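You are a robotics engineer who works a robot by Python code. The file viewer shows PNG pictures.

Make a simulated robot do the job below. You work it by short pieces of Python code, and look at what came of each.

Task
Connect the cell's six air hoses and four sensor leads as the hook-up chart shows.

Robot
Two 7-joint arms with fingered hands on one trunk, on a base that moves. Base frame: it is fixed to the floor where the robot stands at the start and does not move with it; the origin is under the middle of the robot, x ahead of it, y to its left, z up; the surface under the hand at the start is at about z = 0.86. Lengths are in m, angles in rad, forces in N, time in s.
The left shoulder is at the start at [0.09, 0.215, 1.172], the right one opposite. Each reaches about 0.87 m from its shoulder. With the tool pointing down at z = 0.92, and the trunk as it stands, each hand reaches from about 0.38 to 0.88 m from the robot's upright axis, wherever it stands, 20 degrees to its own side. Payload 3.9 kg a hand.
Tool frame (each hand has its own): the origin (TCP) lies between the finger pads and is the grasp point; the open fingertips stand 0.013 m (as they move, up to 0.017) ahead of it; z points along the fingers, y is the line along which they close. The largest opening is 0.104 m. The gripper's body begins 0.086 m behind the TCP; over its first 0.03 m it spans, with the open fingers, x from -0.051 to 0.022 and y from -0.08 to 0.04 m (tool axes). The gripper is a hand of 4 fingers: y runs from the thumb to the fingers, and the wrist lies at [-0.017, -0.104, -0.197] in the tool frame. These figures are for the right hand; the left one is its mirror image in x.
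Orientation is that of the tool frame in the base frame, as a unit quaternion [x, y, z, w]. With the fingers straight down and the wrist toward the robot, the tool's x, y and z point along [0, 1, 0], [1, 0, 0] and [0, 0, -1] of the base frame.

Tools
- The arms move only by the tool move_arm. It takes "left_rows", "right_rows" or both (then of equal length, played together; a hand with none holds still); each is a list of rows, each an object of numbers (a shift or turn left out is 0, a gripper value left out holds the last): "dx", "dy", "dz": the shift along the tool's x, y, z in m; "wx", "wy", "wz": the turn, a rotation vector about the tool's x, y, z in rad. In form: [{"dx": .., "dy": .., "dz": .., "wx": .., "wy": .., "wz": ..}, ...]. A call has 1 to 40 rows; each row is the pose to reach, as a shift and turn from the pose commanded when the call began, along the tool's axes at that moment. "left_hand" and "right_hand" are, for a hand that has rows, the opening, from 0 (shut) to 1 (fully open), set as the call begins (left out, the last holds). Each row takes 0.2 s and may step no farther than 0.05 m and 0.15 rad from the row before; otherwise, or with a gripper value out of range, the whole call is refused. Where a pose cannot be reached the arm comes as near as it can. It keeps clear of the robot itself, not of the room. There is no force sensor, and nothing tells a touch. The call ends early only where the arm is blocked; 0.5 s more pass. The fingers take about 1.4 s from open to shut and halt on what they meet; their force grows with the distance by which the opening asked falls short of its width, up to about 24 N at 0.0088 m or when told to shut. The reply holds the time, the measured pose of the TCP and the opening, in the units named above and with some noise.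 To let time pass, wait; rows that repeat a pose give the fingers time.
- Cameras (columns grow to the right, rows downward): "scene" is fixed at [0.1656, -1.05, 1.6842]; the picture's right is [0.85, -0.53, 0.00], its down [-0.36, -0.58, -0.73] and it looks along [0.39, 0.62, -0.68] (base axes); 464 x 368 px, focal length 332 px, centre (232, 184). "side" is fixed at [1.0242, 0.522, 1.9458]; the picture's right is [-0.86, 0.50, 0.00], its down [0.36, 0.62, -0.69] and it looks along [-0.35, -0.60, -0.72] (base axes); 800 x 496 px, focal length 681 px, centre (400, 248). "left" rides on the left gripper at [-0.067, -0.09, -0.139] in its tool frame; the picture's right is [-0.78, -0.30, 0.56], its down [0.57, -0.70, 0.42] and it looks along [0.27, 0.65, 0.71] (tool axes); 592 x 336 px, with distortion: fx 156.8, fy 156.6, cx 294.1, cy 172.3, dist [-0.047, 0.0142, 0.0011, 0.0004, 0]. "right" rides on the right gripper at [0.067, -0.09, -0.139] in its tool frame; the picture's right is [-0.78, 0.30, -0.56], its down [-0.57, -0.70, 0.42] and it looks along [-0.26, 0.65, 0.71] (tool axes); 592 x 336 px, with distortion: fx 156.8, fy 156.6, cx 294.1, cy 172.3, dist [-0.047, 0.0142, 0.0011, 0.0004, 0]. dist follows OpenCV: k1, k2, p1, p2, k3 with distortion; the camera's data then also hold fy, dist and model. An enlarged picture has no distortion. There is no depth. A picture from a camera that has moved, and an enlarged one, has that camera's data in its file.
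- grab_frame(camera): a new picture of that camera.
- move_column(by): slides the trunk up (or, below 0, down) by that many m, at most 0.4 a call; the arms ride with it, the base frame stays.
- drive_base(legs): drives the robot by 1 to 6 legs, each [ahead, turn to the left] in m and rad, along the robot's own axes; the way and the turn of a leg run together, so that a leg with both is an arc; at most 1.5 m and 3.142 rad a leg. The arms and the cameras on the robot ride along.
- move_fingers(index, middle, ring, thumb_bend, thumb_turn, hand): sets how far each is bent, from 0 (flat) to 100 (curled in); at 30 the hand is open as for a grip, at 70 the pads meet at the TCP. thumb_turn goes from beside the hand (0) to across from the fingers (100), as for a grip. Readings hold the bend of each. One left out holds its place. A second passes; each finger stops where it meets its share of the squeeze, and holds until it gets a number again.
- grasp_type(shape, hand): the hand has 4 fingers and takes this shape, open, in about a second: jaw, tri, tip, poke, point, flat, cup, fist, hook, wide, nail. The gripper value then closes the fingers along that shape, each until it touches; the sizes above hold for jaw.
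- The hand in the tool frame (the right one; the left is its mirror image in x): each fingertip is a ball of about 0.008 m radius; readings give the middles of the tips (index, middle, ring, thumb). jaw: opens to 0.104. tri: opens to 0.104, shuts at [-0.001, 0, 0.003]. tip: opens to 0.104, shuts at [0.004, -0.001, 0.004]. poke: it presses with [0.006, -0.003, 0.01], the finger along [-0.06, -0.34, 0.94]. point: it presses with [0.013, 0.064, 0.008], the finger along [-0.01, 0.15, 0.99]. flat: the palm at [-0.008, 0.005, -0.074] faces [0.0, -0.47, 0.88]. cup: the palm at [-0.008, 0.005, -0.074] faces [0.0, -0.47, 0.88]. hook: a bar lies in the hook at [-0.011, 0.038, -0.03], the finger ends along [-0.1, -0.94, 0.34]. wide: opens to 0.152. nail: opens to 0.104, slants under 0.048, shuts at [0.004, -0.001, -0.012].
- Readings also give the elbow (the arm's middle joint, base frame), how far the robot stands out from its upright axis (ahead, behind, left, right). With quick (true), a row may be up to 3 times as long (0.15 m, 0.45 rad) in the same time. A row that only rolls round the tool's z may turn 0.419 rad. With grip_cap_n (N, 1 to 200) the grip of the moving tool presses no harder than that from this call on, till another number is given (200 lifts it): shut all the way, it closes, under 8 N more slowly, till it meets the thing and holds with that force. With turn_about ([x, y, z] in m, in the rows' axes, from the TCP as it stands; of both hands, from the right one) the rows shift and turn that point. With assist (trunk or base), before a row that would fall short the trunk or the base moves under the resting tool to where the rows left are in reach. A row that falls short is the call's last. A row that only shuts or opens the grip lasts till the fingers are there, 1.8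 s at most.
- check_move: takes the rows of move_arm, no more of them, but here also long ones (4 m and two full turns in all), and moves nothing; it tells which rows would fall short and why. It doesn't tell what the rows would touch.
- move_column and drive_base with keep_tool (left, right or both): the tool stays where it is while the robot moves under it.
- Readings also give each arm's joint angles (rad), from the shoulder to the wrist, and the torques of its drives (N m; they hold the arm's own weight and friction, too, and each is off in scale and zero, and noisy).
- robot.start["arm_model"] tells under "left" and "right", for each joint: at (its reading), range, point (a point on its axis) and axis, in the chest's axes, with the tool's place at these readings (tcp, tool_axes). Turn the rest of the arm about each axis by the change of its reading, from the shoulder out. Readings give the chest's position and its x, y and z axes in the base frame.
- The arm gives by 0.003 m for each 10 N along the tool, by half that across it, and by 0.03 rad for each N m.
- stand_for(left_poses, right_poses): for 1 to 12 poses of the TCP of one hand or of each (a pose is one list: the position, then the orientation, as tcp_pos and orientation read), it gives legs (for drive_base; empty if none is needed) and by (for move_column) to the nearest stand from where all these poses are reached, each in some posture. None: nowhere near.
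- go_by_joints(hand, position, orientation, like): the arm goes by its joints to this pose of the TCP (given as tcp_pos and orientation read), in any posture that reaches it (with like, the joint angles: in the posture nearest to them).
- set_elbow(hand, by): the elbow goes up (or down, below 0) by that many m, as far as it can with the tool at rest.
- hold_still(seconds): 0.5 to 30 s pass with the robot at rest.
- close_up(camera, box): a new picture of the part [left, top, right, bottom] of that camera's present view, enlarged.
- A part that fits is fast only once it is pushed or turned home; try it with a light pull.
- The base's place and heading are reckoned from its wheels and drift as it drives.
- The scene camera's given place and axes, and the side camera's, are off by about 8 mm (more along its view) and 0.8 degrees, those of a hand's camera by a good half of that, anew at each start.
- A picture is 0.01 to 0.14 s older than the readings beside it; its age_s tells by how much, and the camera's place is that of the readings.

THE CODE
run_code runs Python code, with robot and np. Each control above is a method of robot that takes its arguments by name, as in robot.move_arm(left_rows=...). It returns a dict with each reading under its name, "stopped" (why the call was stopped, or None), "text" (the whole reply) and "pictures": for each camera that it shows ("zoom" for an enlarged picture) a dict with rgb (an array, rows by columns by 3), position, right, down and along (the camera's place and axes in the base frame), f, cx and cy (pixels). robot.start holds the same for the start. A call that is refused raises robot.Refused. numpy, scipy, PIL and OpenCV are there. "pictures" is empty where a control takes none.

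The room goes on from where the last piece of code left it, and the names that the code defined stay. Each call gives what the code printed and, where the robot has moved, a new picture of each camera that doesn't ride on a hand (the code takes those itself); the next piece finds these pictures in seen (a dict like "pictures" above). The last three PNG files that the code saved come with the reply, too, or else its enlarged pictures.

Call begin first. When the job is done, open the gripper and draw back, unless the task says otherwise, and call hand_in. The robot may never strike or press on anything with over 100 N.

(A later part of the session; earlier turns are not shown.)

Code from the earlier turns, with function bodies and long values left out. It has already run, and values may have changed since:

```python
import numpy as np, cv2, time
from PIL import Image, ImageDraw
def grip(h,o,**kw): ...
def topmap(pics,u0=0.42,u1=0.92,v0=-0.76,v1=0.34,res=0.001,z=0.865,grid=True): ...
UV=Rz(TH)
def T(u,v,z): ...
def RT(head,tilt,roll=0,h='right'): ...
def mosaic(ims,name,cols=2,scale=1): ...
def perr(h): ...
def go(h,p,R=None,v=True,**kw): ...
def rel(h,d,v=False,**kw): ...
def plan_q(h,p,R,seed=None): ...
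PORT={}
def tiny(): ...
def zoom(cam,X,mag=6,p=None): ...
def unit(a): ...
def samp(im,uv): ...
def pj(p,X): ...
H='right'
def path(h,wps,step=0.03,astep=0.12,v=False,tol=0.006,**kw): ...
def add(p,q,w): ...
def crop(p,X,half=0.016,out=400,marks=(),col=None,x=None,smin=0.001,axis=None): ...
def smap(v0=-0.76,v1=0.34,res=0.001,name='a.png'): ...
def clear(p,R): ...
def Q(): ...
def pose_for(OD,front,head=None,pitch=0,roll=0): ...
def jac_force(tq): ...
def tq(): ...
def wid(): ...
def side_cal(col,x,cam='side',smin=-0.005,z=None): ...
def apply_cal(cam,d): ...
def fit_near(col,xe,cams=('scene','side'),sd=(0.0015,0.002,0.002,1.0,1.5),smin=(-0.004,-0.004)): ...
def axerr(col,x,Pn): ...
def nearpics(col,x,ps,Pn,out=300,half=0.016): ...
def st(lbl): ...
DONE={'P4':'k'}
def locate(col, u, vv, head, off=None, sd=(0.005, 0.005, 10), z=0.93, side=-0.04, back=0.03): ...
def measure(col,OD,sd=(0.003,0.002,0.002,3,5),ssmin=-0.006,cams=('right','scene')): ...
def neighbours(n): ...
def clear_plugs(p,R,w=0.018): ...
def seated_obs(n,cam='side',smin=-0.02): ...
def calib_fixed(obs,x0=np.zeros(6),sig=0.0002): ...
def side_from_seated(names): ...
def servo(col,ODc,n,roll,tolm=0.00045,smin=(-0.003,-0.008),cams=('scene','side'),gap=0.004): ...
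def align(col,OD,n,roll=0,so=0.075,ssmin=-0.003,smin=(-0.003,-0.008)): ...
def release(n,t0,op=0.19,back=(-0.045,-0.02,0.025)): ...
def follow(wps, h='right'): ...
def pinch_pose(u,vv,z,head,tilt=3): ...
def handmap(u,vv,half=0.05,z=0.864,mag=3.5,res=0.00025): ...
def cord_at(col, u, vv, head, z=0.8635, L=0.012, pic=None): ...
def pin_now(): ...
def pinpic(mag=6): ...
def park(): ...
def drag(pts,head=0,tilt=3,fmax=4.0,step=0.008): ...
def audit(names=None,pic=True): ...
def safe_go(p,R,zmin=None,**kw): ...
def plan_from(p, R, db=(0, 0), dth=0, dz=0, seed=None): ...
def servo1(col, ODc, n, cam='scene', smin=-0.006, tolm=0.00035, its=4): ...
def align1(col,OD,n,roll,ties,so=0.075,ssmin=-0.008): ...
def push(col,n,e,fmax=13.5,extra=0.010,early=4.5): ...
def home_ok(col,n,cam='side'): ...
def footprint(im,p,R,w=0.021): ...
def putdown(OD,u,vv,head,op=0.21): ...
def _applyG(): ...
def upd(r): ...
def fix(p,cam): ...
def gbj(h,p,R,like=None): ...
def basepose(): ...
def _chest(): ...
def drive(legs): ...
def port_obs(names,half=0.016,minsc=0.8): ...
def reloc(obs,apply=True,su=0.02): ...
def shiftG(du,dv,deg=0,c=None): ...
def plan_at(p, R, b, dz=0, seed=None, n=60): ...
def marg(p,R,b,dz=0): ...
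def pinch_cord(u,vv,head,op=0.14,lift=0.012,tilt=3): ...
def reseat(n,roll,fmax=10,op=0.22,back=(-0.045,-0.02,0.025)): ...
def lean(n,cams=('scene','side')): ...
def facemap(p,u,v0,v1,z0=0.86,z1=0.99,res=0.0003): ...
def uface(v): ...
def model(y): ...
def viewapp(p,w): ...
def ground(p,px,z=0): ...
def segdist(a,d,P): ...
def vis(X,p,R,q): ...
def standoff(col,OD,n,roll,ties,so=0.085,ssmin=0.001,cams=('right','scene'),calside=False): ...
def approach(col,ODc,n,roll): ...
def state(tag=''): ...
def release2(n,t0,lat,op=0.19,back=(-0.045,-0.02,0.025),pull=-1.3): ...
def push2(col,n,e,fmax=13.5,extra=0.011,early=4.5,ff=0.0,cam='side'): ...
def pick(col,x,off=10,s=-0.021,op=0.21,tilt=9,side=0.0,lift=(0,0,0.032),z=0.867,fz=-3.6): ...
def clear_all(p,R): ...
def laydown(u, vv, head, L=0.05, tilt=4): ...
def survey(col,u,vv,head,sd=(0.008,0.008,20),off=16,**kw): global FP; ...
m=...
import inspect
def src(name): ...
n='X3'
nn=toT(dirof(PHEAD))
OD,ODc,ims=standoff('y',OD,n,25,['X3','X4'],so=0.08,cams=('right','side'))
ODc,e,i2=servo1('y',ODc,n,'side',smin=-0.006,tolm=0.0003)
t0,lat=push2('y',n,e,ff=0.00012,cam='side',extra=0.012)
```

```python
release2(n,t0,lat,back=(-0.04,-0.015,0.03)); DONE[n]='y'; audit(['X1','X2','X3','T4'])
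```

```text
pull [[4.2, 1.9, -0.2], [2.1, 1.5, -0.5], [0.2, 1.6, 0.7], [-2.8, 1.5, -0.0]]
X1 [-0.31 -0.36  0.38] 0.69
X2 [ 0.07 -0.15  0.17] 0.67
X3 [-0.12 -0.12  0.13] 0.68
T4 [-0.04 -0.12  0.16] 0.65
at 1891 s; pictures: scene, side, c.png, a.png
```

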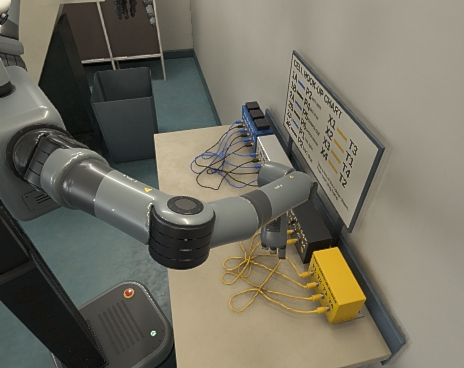

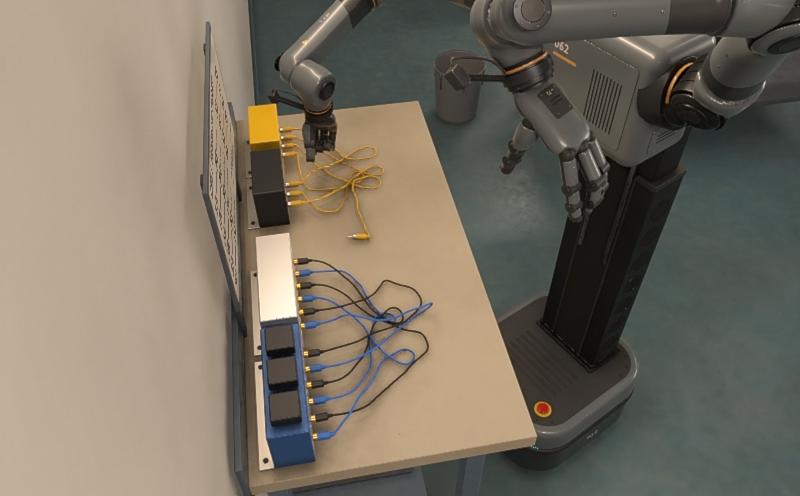

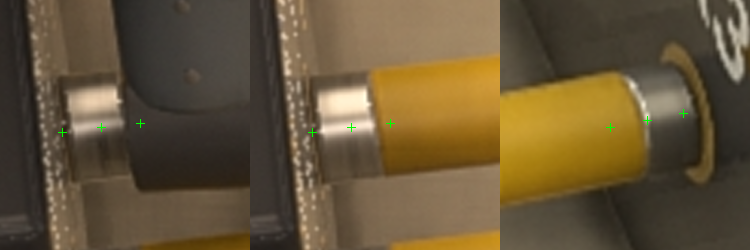

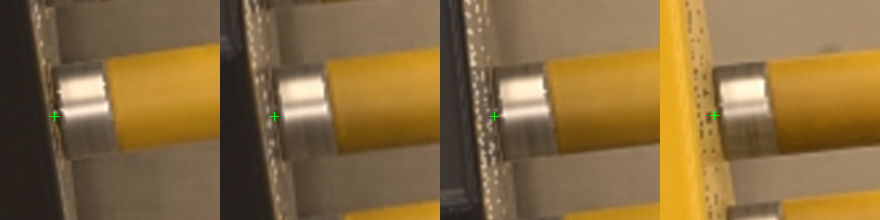

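```python
print(src('smap')[1]);print(src('survey')[1])
rel(H,[-0.03,0,0.05],step=0.012)
go(H,T(0.62,-0.70,1.08),RT(-20,8),step=0.025,astep=0.1,v=False)
m=smap(-0.68,-0.16,0.0005);print(type(m))
```

```text
Traceback (most recent call last):
  File "code261", line 1, in <module>
    print(src('smap')[1]);print(src('survey')[1])
          ~~~~~~~~~~~^^^
TypeError: 'NoneType' object is not subscriptable
at 1891 s; pictures: none, as the robot has not moved
```

```python
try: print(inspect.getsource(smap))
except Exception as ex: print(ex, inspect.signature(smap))
rel(H,[-0.03,0,0.05],step=0.012)
go(H,T(0.62,-0.70,1.08),RT(-20,8),step=0.025,astep=0.1,v=False)
m=smap(-0.68,-0.16,0.0005);print(type(m))
```

```text
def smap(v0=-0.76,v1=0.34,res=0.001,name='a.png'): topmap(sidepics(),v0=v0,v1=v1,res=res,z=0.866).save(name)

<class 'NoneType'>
at 1895 s; pictures: scene, side, a.png
```

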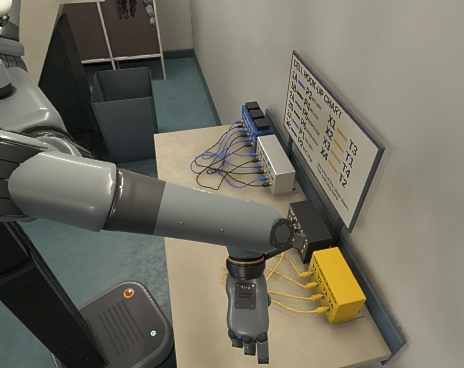

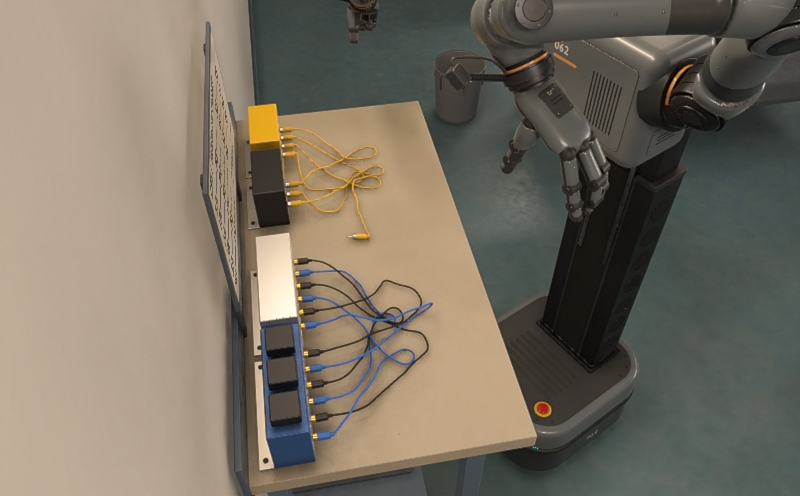

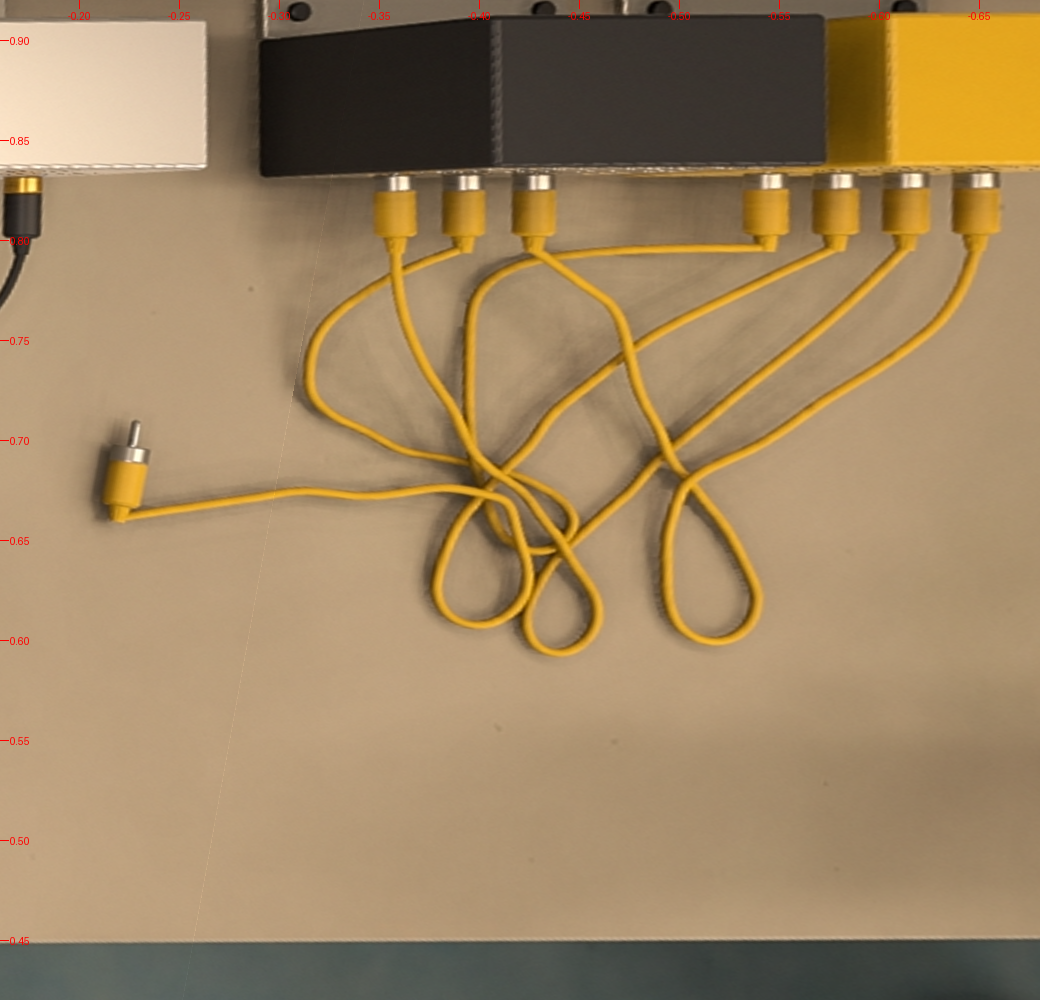

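```python
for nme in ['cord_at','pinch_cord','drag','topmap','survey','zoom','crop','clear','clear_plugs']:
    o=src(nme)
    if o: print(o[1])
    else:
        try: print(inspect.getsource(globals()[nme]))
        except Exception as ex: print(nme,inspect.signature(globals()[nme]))
go(H,T(0.66,-0.26,1.04),RT(-10,8),step=0.025,astep=0.1,v=False)
x1=survey('y',0.695,-0.226,-8,sd=(0.005,0.005,8))
```

```text
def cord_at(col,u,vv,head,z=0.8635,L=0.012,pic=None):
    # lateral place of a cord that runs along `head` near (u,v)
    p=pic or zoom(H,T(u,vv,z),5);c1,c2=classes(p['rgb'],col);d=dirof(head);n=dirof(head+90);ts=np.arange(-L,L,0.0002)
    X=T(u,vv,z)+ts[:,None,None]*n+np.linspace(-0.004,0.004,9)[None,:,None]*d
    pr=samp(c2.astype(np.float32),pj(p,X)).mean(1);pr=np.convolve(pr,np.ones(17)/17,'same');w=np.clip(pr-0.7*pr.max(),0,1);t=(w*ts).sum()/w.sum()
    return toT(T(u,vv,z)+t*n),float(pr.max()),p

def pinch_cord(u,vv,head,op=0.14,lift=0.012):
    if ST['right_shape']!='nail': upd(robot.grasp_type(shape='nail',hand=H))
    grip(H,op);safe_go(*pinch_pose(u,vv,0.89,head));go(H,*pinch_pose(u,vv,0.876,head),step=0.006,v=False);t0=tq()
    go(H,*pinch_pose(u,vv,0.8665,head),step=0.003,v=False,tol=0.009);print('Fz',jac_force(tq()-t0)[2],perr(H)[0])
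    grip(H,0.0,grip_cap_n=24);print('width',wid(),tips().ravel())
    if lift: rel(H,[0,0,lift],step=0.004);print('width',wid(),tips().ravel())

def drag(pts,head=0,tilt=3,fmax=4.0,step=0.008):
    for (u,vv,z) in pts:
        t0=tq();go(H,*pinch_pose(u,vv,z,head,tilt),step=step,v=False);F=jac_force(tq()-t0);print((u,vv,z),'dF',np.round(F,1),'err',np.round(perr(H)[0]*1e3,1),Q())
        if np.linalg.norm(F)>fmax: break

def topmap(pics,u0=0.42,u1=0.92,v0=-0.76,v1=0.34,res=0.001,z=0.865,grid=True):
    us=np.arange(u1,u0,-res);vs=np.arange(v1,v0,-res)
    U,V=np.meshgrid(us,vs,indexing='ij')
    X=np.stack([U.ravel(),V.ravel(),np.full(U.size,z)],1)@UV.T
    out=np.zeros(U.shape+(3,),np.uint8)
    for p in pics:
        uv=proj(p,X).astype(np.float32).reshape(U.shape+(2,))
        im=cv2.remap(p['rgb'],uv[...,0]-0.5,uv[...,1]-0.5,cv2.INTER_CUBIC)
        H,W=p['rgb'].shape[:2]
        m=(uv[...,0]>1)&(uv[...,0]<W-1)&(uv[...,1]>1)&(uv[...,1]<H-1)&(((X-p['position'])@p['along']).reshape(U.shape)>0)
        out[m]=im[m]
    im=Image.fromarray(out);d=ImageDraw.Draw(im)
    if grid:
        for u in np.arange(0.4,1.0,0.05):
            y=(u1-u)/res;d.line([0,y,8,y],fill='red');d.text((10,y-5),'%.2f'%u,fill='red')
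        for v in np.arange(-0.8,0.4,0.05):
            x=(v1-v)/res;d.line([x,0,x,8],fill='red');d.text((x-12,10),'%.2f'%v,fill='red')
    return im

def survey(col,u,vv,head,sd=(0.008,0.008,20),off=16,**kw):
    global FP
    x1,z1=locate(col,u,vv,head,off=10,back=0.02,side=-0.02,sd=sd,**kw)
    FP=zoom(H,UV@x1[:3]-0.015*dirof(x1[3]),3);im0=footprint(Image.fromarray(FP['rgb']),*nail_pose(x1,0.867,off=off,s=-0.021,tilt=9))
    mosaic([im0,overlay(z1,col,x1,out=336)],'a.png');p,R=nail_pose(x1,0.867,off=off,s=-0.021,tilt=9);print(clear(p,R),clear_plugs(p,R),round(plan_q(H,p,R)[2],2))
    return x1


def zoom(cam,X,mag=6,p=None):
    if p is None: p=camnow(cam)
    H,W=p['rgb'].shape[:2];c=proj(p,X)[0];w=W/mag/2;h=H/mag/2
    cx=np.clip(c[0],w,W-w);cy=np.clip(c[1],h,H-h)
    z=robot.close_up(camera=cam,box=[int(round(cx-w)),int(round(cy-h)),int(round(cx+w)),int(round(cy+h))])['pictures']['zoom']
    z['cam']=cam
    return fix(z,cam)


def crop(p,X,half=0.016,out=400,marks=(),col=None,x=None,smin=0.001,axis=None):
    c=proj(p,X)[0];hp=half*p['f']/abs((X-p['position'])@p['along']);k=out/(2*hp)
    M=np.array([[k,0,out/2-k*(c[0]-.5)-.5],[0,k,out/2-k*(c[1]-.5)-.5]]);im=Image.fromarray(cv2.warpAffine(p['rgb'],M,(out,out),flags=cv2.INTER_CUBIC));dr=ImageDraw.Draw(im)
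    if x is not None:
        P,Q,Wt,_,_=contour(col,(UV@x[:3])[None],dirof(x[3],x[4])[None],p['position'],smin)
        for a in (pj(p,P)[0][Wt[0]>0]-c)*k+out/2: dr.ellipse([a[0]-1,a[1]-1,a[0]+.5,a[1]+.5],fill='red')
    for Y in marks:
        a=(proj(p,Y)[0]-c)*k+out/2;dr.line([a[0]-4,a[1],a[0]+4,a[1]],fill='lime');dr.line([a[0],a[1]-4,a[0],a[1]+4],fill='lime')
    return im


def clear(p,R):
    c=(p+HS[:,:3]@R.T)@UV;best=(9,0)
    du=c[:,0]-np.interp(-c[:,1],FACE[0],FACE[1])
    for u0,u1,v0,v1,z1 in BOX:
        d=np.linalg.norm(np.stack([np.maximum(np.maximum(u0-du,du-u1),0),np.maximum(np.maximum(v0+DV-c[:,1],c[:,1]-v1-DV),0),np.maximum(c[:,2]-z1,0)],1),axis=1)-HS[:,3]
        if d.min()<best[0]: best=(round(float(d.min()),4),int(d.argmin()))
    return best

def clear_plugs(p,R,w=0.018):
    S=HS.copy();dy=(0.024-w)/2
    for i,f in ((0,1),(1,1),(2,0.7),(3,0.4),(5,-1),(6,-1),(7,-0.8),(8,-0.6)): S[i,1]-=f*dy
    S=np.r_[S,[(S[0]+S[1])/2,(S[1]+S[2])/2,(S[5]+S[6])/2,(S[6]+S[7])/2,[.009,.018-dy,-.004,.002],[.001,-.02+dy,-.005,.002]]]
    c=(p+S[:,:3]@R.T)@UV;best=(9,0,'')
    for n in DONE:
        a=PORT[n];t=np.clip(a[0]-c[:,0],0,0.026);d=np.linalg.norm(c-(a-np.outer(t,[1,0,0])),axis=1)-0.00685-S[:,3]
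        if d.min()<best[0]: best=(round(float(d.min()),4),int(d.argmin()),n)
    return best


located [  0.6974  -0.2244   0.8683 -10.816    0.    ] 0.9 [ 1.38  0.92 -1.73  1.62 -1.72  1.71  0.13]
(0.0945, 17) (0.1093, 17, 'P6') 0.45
at 1901 s; pictures: scene, side, a.png
```

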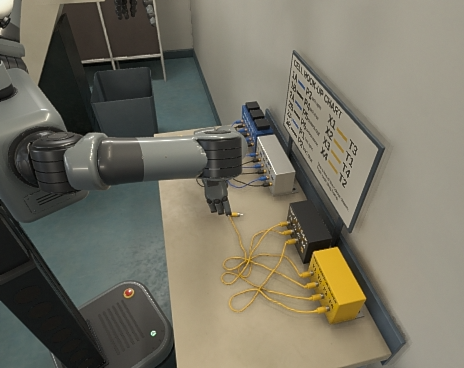

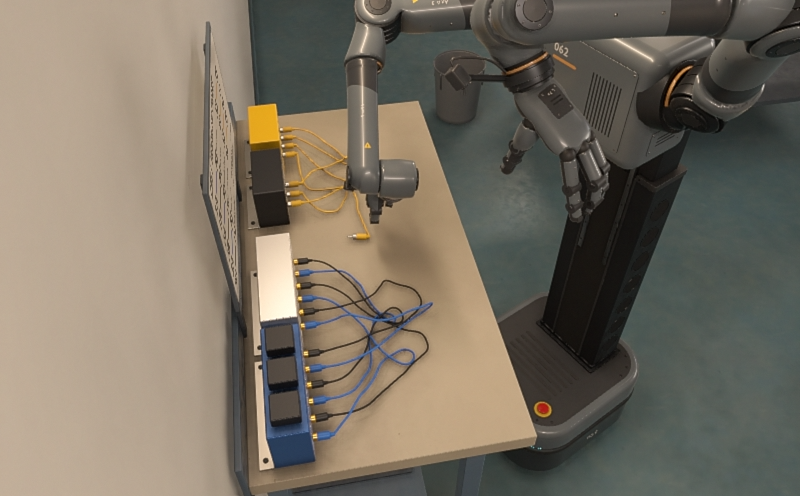

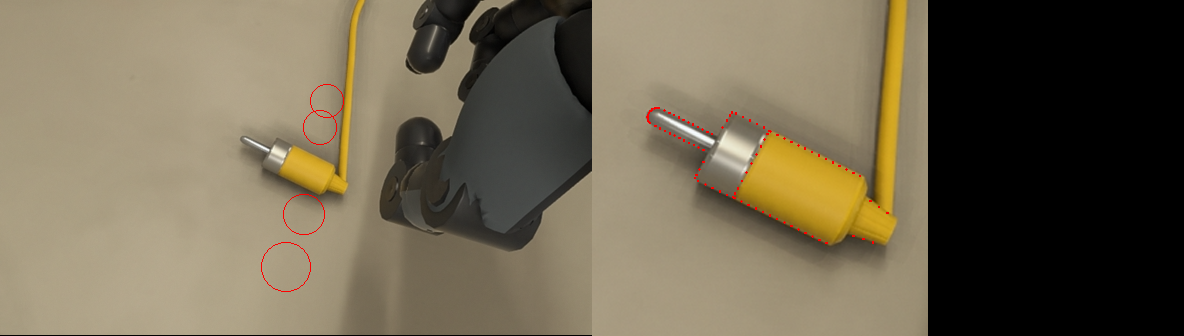

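```python
zs=zoom('scene',T(0.76,-0.43,0.885),5);zd=zoom('side',T(0.76,-0.43,0.885),6)
ims=[topmap([p],u0=0.66,u1=0.86,v0=-0.54,v1=-0.30,res=0.0005,z=zz) for zz in (0.885,) for p in (zs,zd)]
mosaic(ims+[Image.fromarray(zs['rgb']).resize((480,381))],'a.png',cols=3)
```

```text
at 1901 s; pictures: a.png
```

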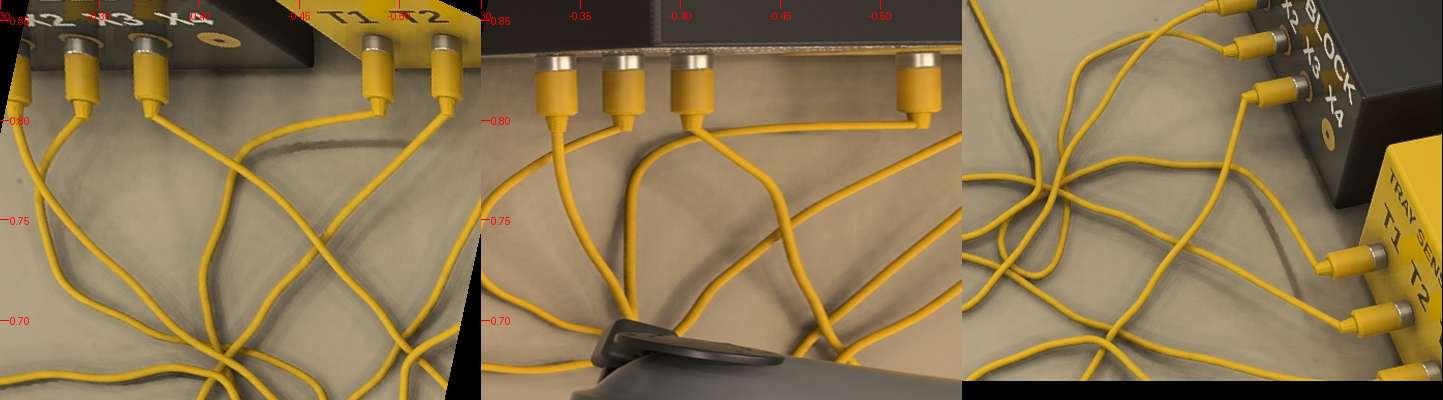

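```python
def ymask(p):
    a=p['rgb'].astype(np.float32);m=((a[...,0]-a[...,2])/(a[...,0]+1)>0.62)&(a[...,0]>110)
    return cv2.distanceTransform(m.astype(np.uint8),cv2.DIST_L2,3)
ms,md=ymask(zs),ymask(zd)
for u,vg,zg in [(0.785,-0.405,0.9),(0.775,-0.42,0.897),(0.765,-0.437,0.893),(0.75,-0.45,0.885),(0.735,-0.46,0.88),(0.72,-0.47,0.876),(0.71,-0.478,0.874)]:
    V,Z=np.meshgrid(np.arange(vg-0.012,vg+0.012,0.0003),np.arange(max(0.862,zg-0.012),zg+0.012,0.0003))
    X=np.stack([np.full(V.shape,u),V,Z],-1)@UV.T
    s=samp(ms,pj(zs,X))/ms.max()*samp(md,pj(zd,X))/md.max();w=np.clip(s-0.6*s.max(),0,9)
    print(u,round((w*V).sum()/w.sum(),4),round((w*Z).sum()/w.sum(),4),round(float(s.max()),3))
print(src('pinch_pose')[1]);print(src('safe_go')[1])
for hd in (0,15,25):
    p,R=pinch_pose(0.73,-0.463,0.88,hd);print(hd,clear(p,R),clear_plugs(p,R),plan_q(H,p,R)[2])
tiny()
```

```text
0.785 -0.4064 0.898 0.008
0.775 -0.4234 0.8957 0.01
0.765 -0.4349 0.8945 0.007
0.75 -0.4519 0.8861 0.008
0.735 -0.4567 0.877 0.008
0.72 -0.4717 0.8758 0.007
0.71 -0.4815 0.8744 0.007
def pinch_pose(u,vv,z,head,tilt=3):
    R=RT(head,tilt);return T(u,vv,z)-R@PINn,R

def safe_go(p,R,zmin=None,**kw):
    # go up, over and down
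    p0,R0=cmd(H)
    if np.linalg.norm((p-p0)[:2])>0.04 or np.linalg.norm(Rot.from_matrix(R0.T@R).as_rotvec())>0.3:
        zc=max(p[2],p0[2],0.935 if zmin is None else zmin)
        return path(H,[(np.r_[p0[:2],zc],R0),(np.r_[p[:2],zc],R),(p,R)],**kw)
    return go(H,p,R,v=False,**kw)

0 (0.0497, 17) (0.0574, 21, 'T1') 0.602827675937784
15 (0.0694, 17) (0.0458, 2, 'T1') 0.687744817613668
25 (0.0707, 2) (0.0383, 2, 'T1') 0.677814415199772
at 1901 s; pictures: n.png
```

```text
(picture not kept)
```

```python
grip(H,0.125)
safe_go(*pinch_pose(0.715,-0.4765,0.905,25,4),zmin=0.95,step=0.02,astep=0.1)
z=zoom(H,T(0.715,-0.4765,0.875),3)
a=crop(z,T(0.715,-0.4765,0.875),0.04,400,marks=[T(0.715,-0.4765,0.875)])
z2=zoom('scene',T(0.715,-0.4765,0.885),6)
mosaic([a,crop(z2,T(0.715,-0.4765,0.885),0.04,400,marks=[T(0.715,-0.4765,0.875)])],'a.png')
```

```text
at 1906 s; pictures: scene, side, a.png
```

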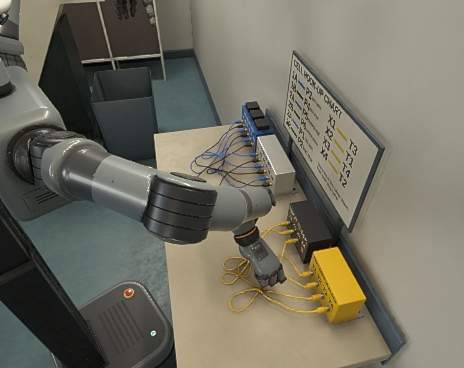

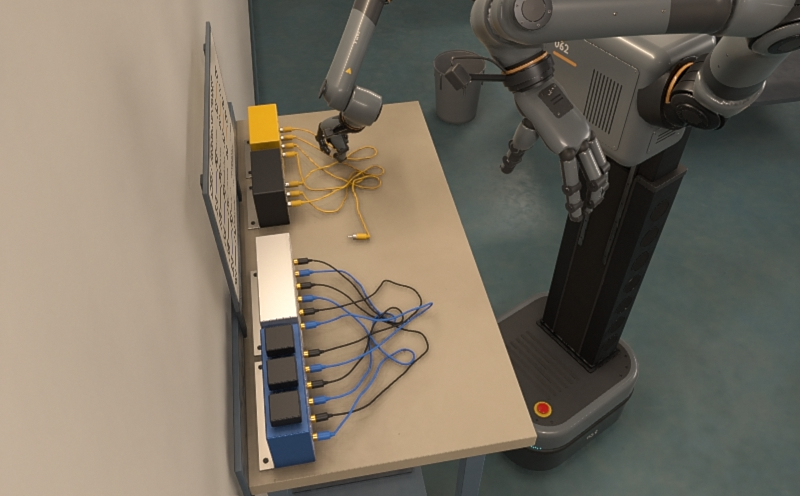

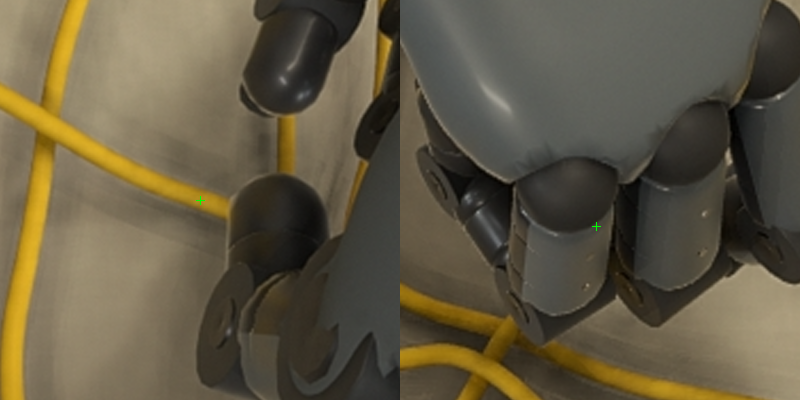

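```python
go(H,*pinch_pose(0.715,-0.4765,0.874,25,4),step=0.006,v=False)
grip(H,0.0,grip_cap_n=24);print(wid())
t0=tq();rel(H,[0,0.004,0.014],step=0.005);print(wid(),jac_force(tq()-t0))
z=zoom(H,T(0.715,-0.4725,0.888),3)
z2=zoom('side',T(0.715,-0.4765,0.885),6)
mosaic([crop(z,T(0.715,-0.4725,0.888),0.04,400),crop(z2,T(0.715,-0.4765,0.885),0.06,400)],'a.png')
```

```text
0.0
0.0 [0.1127 0.125  0.8744]
at 1910 s; pictures: scene, side, a.png
```

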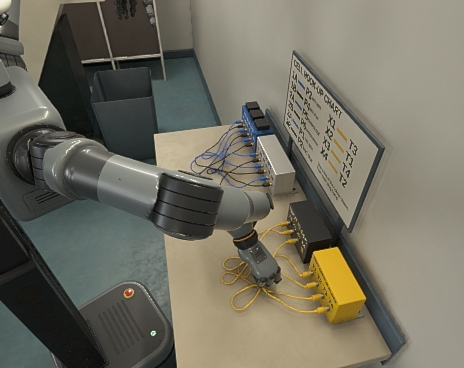

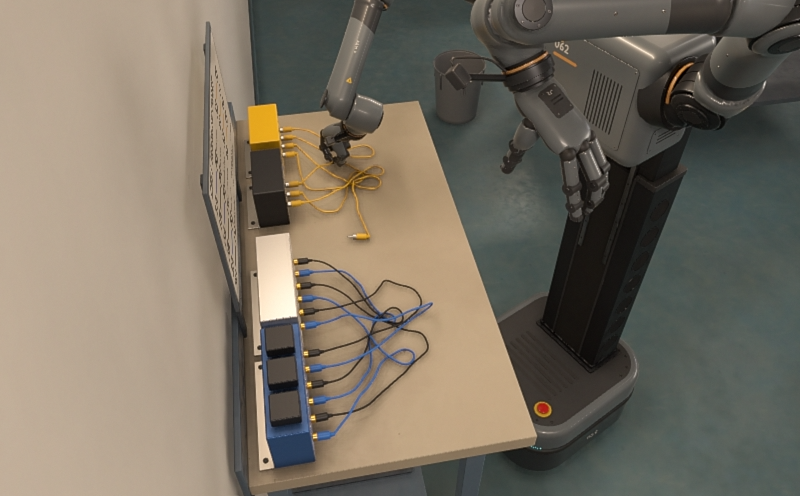

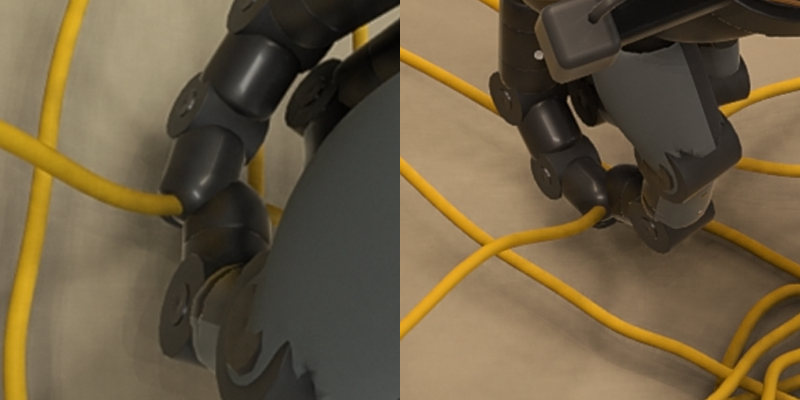

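```python
for (u,v,z,hd) in [(0.706,-0.45,0.895,22),(0.695,-0.42,0.898,18),(0.690,-0.39,0.898,14),(0.690,-0.368,0.895,10)]:
    t0=tq();go(H,*pinch_pose(u,v,z,hd,4),step=0.008,astep=0.05,v=False);F=jac_force(tq()-t0);print((u,v,z),np.round(F,1),np.round(perr(H)[0]*1e3,1))
    if np.linalg.norm(F)>4: break
z2=zoom('side',T(0.73,-0.40,0.885),5);zs=zoom('scene',T(0.73,-0.40,0.885),5)
mosaic([crop(z2,T(0.73,-0.41,0.885),0.10,500),crop(zs,T(0.73,-0.41,0.885),0.10,500)],'a.png')
```

```text
(0.706, -0.45, 0.895) [-0.5  0.4  0.6] [-1.  -0.2 -0.2]
(0.695, -0.42, 0.898) [-0.3  0.2  0.2] [-1.9 -0.2  0.5]
(0.69, -0.39, 0.898) [-0.1  0.2  0.9] [-0.   1.5  0.1]
(0.69, -0.368, 0.895) [-0.1  0.1 -0.1] [-0.8 -0.4 -0.5]
at 1915 s; pictures: scene, side, a.png
```

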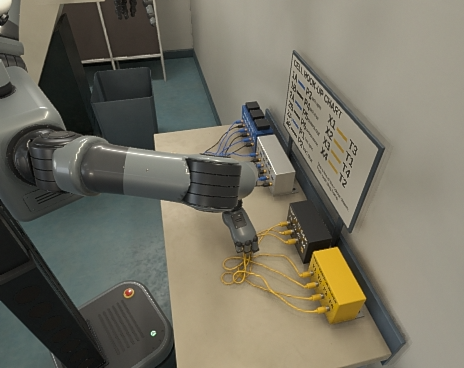

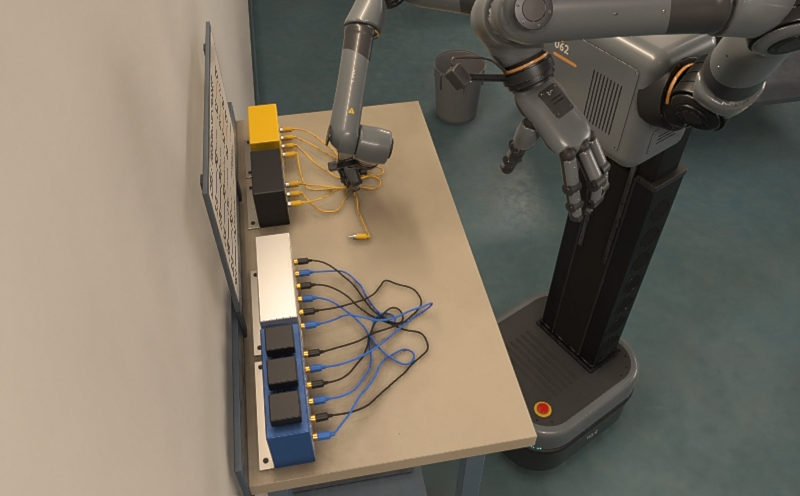

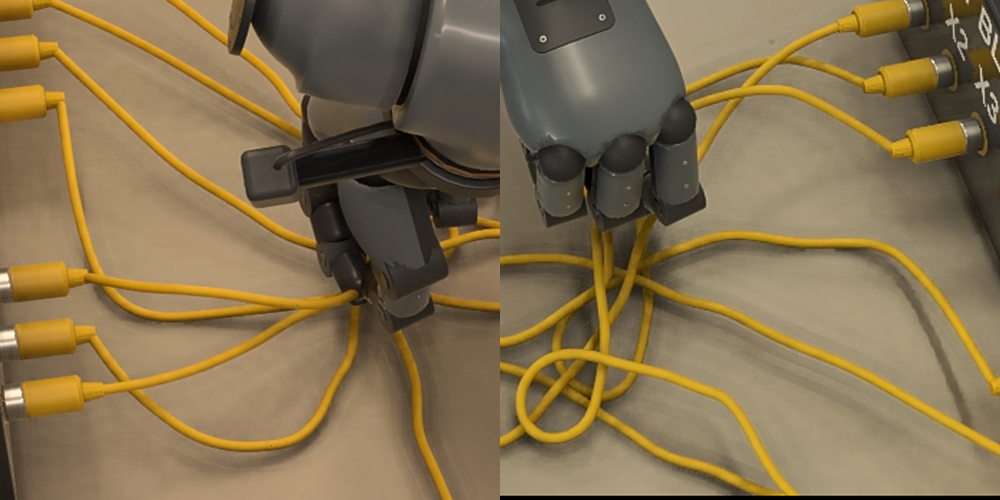

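```python
go(H,*pinch_pose(0.683,-0.366,0.882,10,4),step=0.006,v=False)
grip(H,0.16);rel(H,[0,0,0.015],step=0.005);rel(H,[0,0,0.05],step=0.012)
grip(H,0.21)
x1=survey('y',0.6974,-0.2244,-10.8,sd=(0.004,0.004,6))
z2=zoom('side',T(0.73,-0.40,0.885),5);zs=zoom('scene',T(0.73,-0.40,0.885),5)
mosaic([crop(z2,T(0.73,-0.41,0.885),0.12,500),crop(zs,T(0.73,-0.41,0.885),0.12,500)],'b.png')
```

```text
located [  0.698   -0.2241   0.8683 -10.7632   0.    ] 0.9 [ 1.37  0.9  -1.73  1.58 -1.7   1.72  0.16]
(0.094, 17) (0.109, 17, 'P6') 0.45
at 1922 s; pictures: scene, side, a.png, b.png
```

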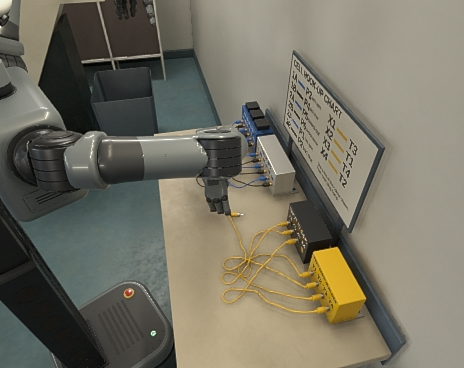

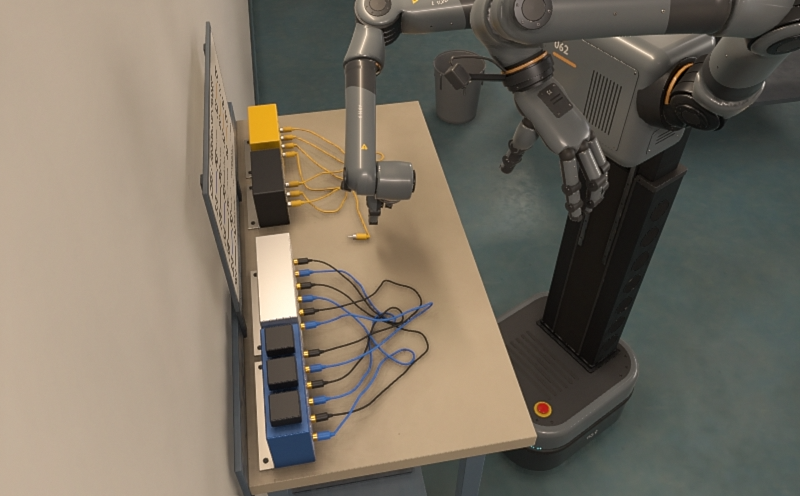

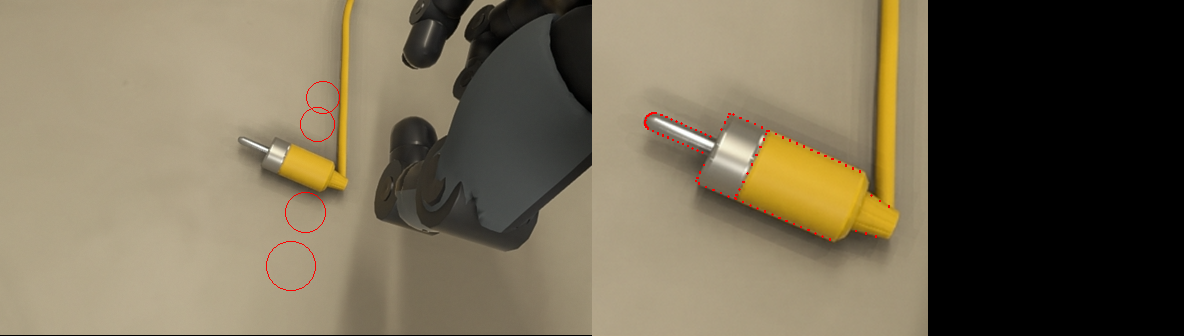

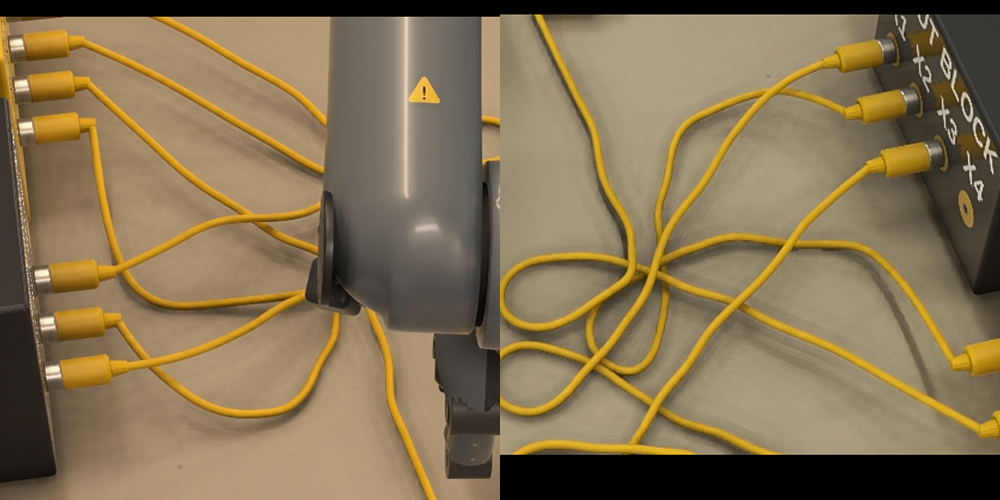

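```python
ms,md=ymask(zs),ymask(z2)
for u,vg,zg in [(0.785,-0.39,0.9),(0.775,-0.395,0.897),(0.765,-0.40,0.895),(0.75,-0.41,0.89),(0.735,-0.42,0.885),(0.72,-0.43,0.88)]:
    V,Z=np.meshgrid(np.arange(vg-0.012,vg+0.012,0.0003),np.arange(max(0.862,zg-0.012),zg+0.012,0.0003))
    X=np.stack([np.full(V.shape,u),V,Z],-1)@UV.T
    s=samp(ms,pj(zs,X))*samp(md,pj(z2,X));w=np.clip(s-0.6*s.max(),0,99)
    print(u,round((w*V).sum()/w.sum(),4),round((w*Z).sum()/w.sum(),4),round(float(s.max()),3))
OD0=pick('y',x1,off=16,s=-0.0205)
print(OD0,wid(),Q())
if OD0 is not None:
    OD,ims=measure('y',OD0,ssmin=0.001,sd=(0.003,0.003,0.003,6,5),cams=('right','scene','side'))
    mosaic(ims,'a.png',cols=3)
else: tiny()
```

```text
0.785 -0.3906 0.8957 14.233
0.775 -0.3985 0.9001 12.353
0.765 -0.4048 0.8999 14.298
0.75 -0.4165 0.8972 13.204
0.735 -0.4266 0.8918 12.884
0.72 -0.4335 0.8812 11.535
pick: k 3 Fz -3.7 err [-0.3  0.9  2.9] widths 0.0127 0.0086 0.0062
(array([ 0.0241, -0.0063, -0.0096]), array([ 0.9574, -0.2601,  0.1251])) 0.0062 [ 1.33  0.81 -1.74  1.42 -1.74  1.66 -0.02]
held [ 0.6963 -0.2133  0.8957 13.5063 -3.7452] 0.68 (array([ 0.0224, -0.0097, -0.0085]), array([ 0.9142, -0.345 ,  0.2128])) 0.0062
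at 1930 s; pictures: scene, side, a.png
```

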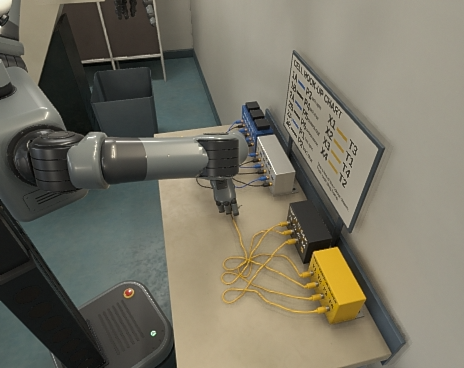

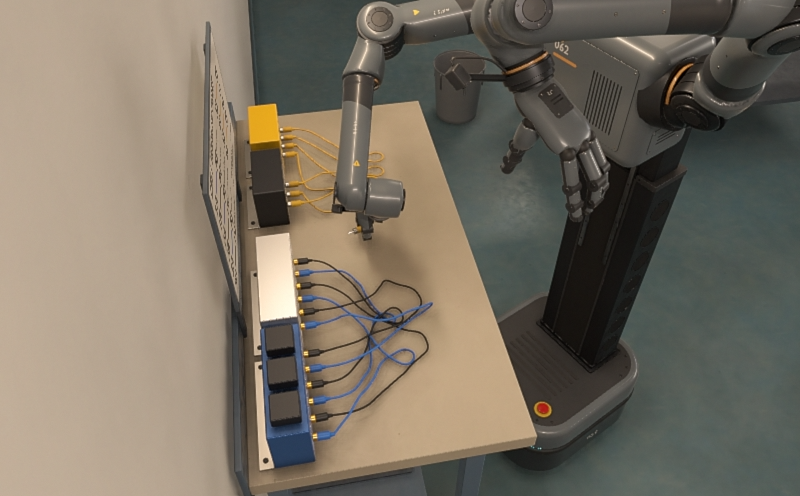

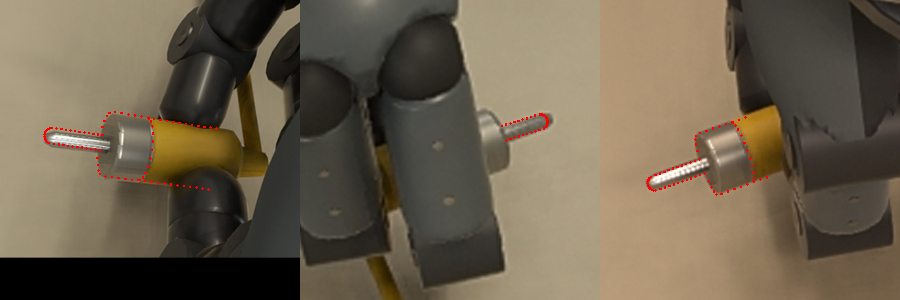

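```python
n='X4'
path(H,[pose_for(OD,[0.70,-0.23,0.935],10),pose_for(OD,[0.72,-0.30,0.955],5),pose_for(OD,[0.74,-0.38,0.955],0,roll=-5),pose_for(OD,[0.75,-0.44,0.945],0,roll=-10)],step=0.012,astep=0.08)
OD,ims=measure('y',OD,ssmin=0.001,sd=(0.003,0.003,0.003,6,5),cams=('right','scene','side'))
print(np.degrees(np.arctan2(OD[1][1],OD[1][0])))
for r in (20,25,30): print(r,clear(*pose_for(OD,PORT[n],roll=r)),clear_plugs(*pose_for(OD,PORT[n],roll=r)))
mosaic(ims,'a.png',cols=3)
```

```text
held [ 0.7494 -0.4351  0.9477 16.3669 13.7262] 0.61 (array([ 0.022 , -0.0134, -0.0112]), array([ 0.8345, -0.5445, -0.0841])) 0.0048
-33.12341692142241
20 (-0.02, 17) (0.0028, 6, 'X3')
25 (-0.02, 17) (0.0055, 6, 'X3')
30 (-0.02, 17) (0.0081, 22, 'X3')
at 1935 s; pictures: scene, side, a.png
```

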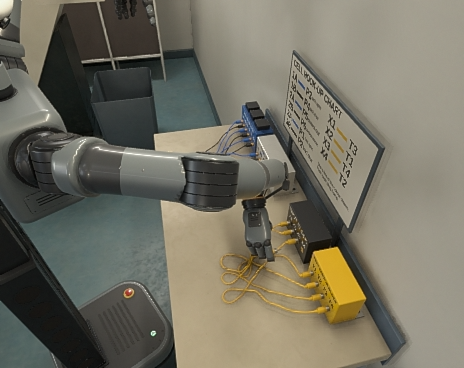

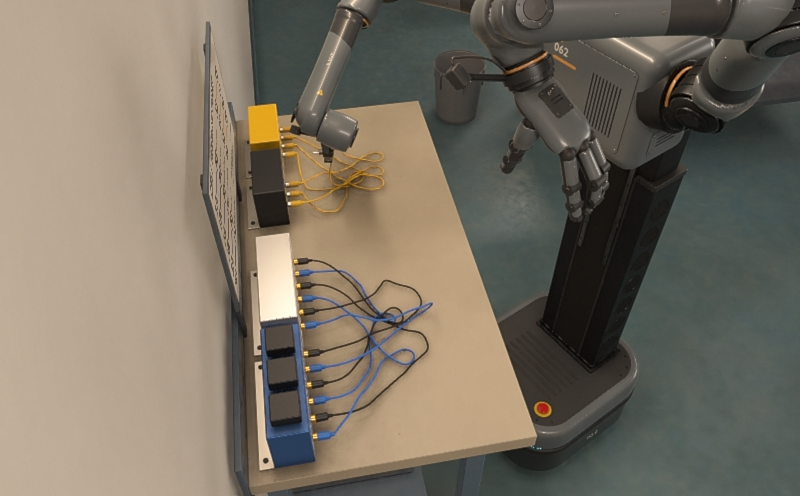

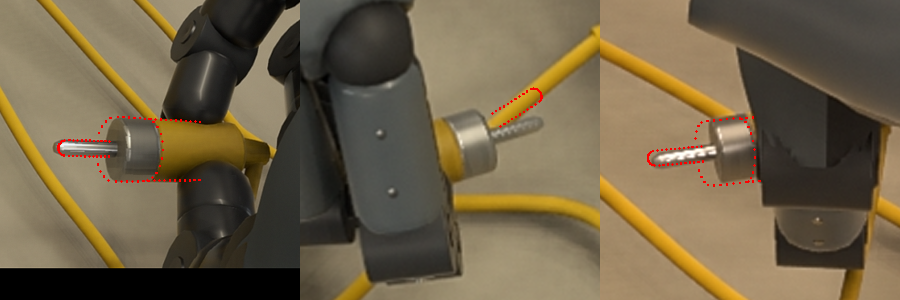

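```python
ODg=(np.array([0.0224,-0.0110,-0.0075]),unit(np.array([0.89,-0.39,0.24])))
path(H,[pose_for(ODg,[0.74,-0.38,0.945],0,roll=-5),pose_for(ODg,[0.725,-0.30,0.935],5),pose_for(ODg,[0.715,-0.262,0.905],10)],step=0.012,astep=0.08)
OD,ims=measure('y',ODg,ssmin=0.001,sd=(0.003,0.003,0.003,6,5),cams=('right','scene','side'))
print(np.degrees(np.arctan2(OD[1][1],OD[1][0])))
z2=zoom('side',T(0.70,-0.32,0.875),5)
mosaic(ims+[crop(z2,T(0.70,-0.32,0.875),0.11,300)],'a.png',cols=4)
```

```text
held [ 0.7128 -0.261   0.9065 12.6579  0.5429] 0.67 (array([ 0.0209, -0.0119, -0.0085]), array([ 0.8725, -0.4345,  0.2236])) 0.0048
-26.476582554726296
at 1939 s; pictures: scene, side, a.png
```

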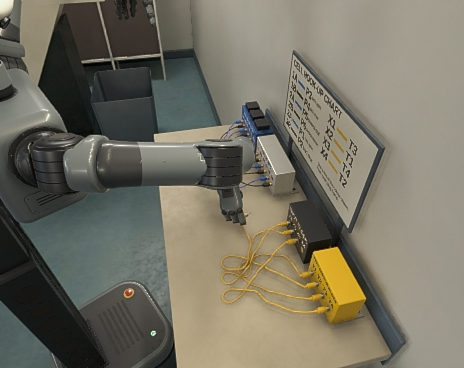

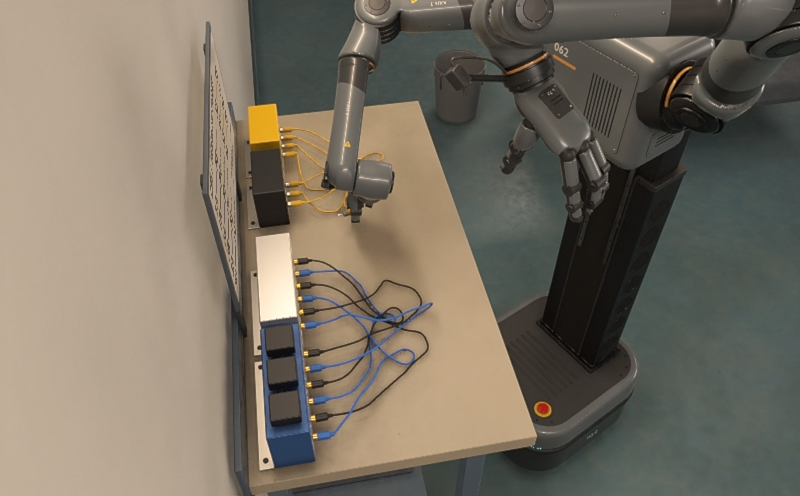

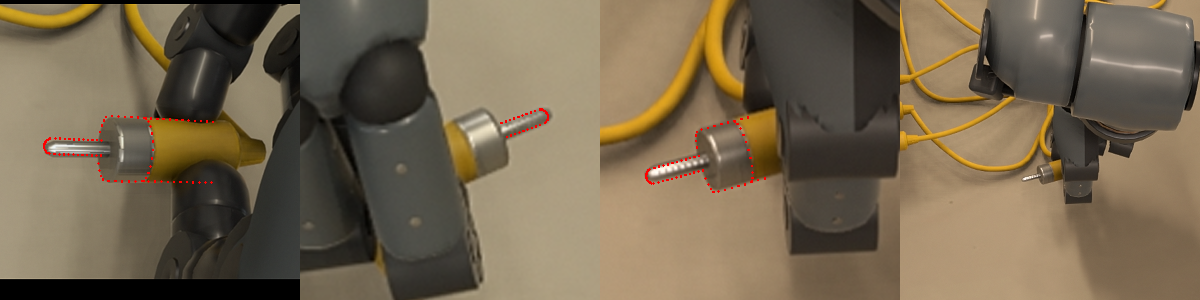

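```python
print(clear(*pose_for(OD,[0.73,-0.212,0.87],38)),plan_q(H,*pose_for(OD,[0.73,-0.212,0.87],38))[2])
path(H,[pose_for(OD,[0.73,-0.212,0.905],38)],step=0.01,astep=0.07)
putdown(OD,0.73,-0.212,38)
x1=survey('y',0.73,-0.212,35,sd=(0.006,0.006,15))
```

```text
(0.099, 2) 0.5540697644638954
down at 0.8685 [-0.2 -0.5 -1.2]
located [ 0.7306 -0.2135  0.8683 36.0148  0.    ] 0.93 [ 1.51  1.1  -1.9   1.83 -2.09  1.42 -0.43]
(0.0839, 2) (0.0699, 2, 'X1') 0.67
at 1950 s; pictures: scene, side, a.png
```

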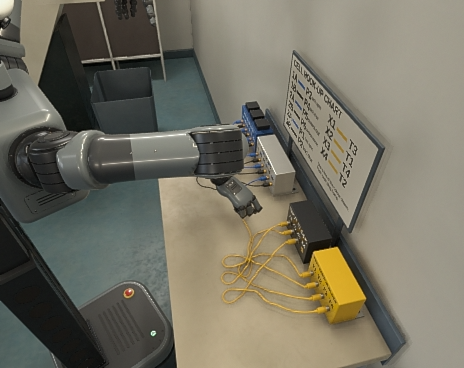

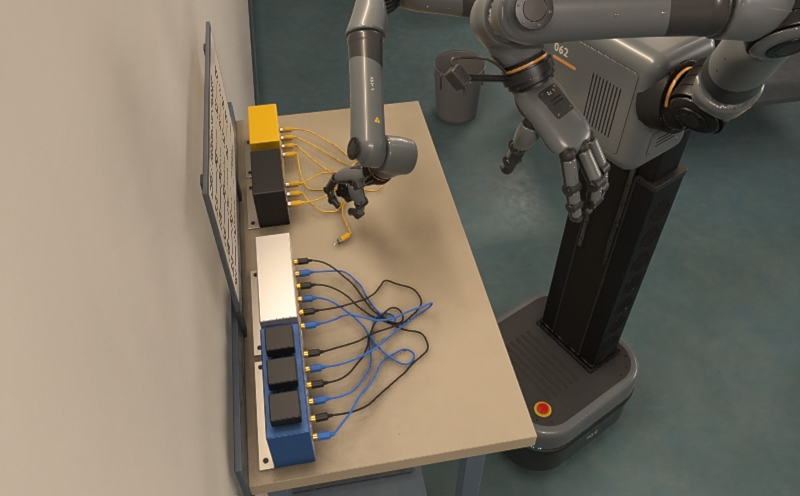

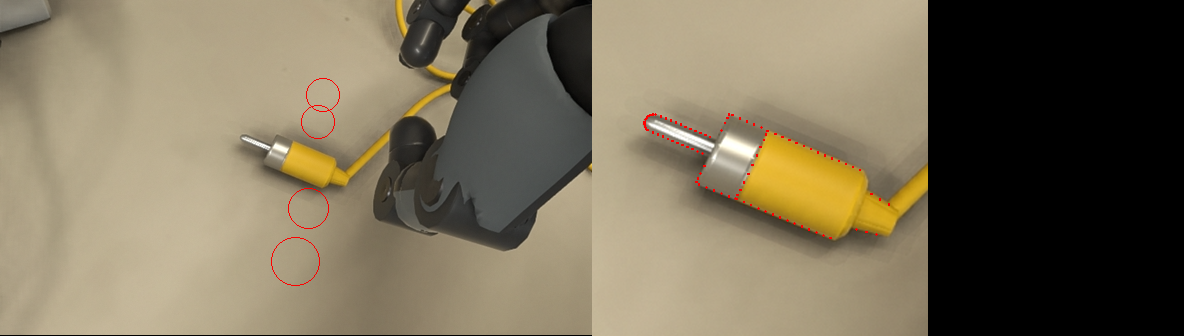

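```python
OD0=pick('y',x1,off=14,s=-0.021,fz=-3.2)
print(OD0,wid(),Q())
if OD0 is not None:
    OD,ims=measure('y',OD0,ssmin=0.001,sd=(0.003,0.003,0.003,6,5),cams=('right','scene','side'))
    print(np.degrees(np.arctan2(OD[1][1],OD[1][0])))
    mosaic(ims,'a.png',cols=3)
else: tiny()
```

```text
pick: k 1 Fz -3.6 err [-1.3  0.7  2.4] widths 0.0118 0.0094 0.0076
(array([ 0.0246, -0.0065, -0.0096]), array([ 0.9574, -0.2601,  0.1251])) 0.0076 [ 1.46  0.98 -1.89  1.71 -2.1   1.38 -0.51]
held [ 0.7243 -0.206   0.9013 52.7962 -3.5308] 0.58 (array([ 0.0247, -0.0093, -0.0111]), array([ 0.9428, -0.2559,  0.2135])) 0.0076
-15.183011584955958
at 1957 s; pictures: scene, side, a.png
```

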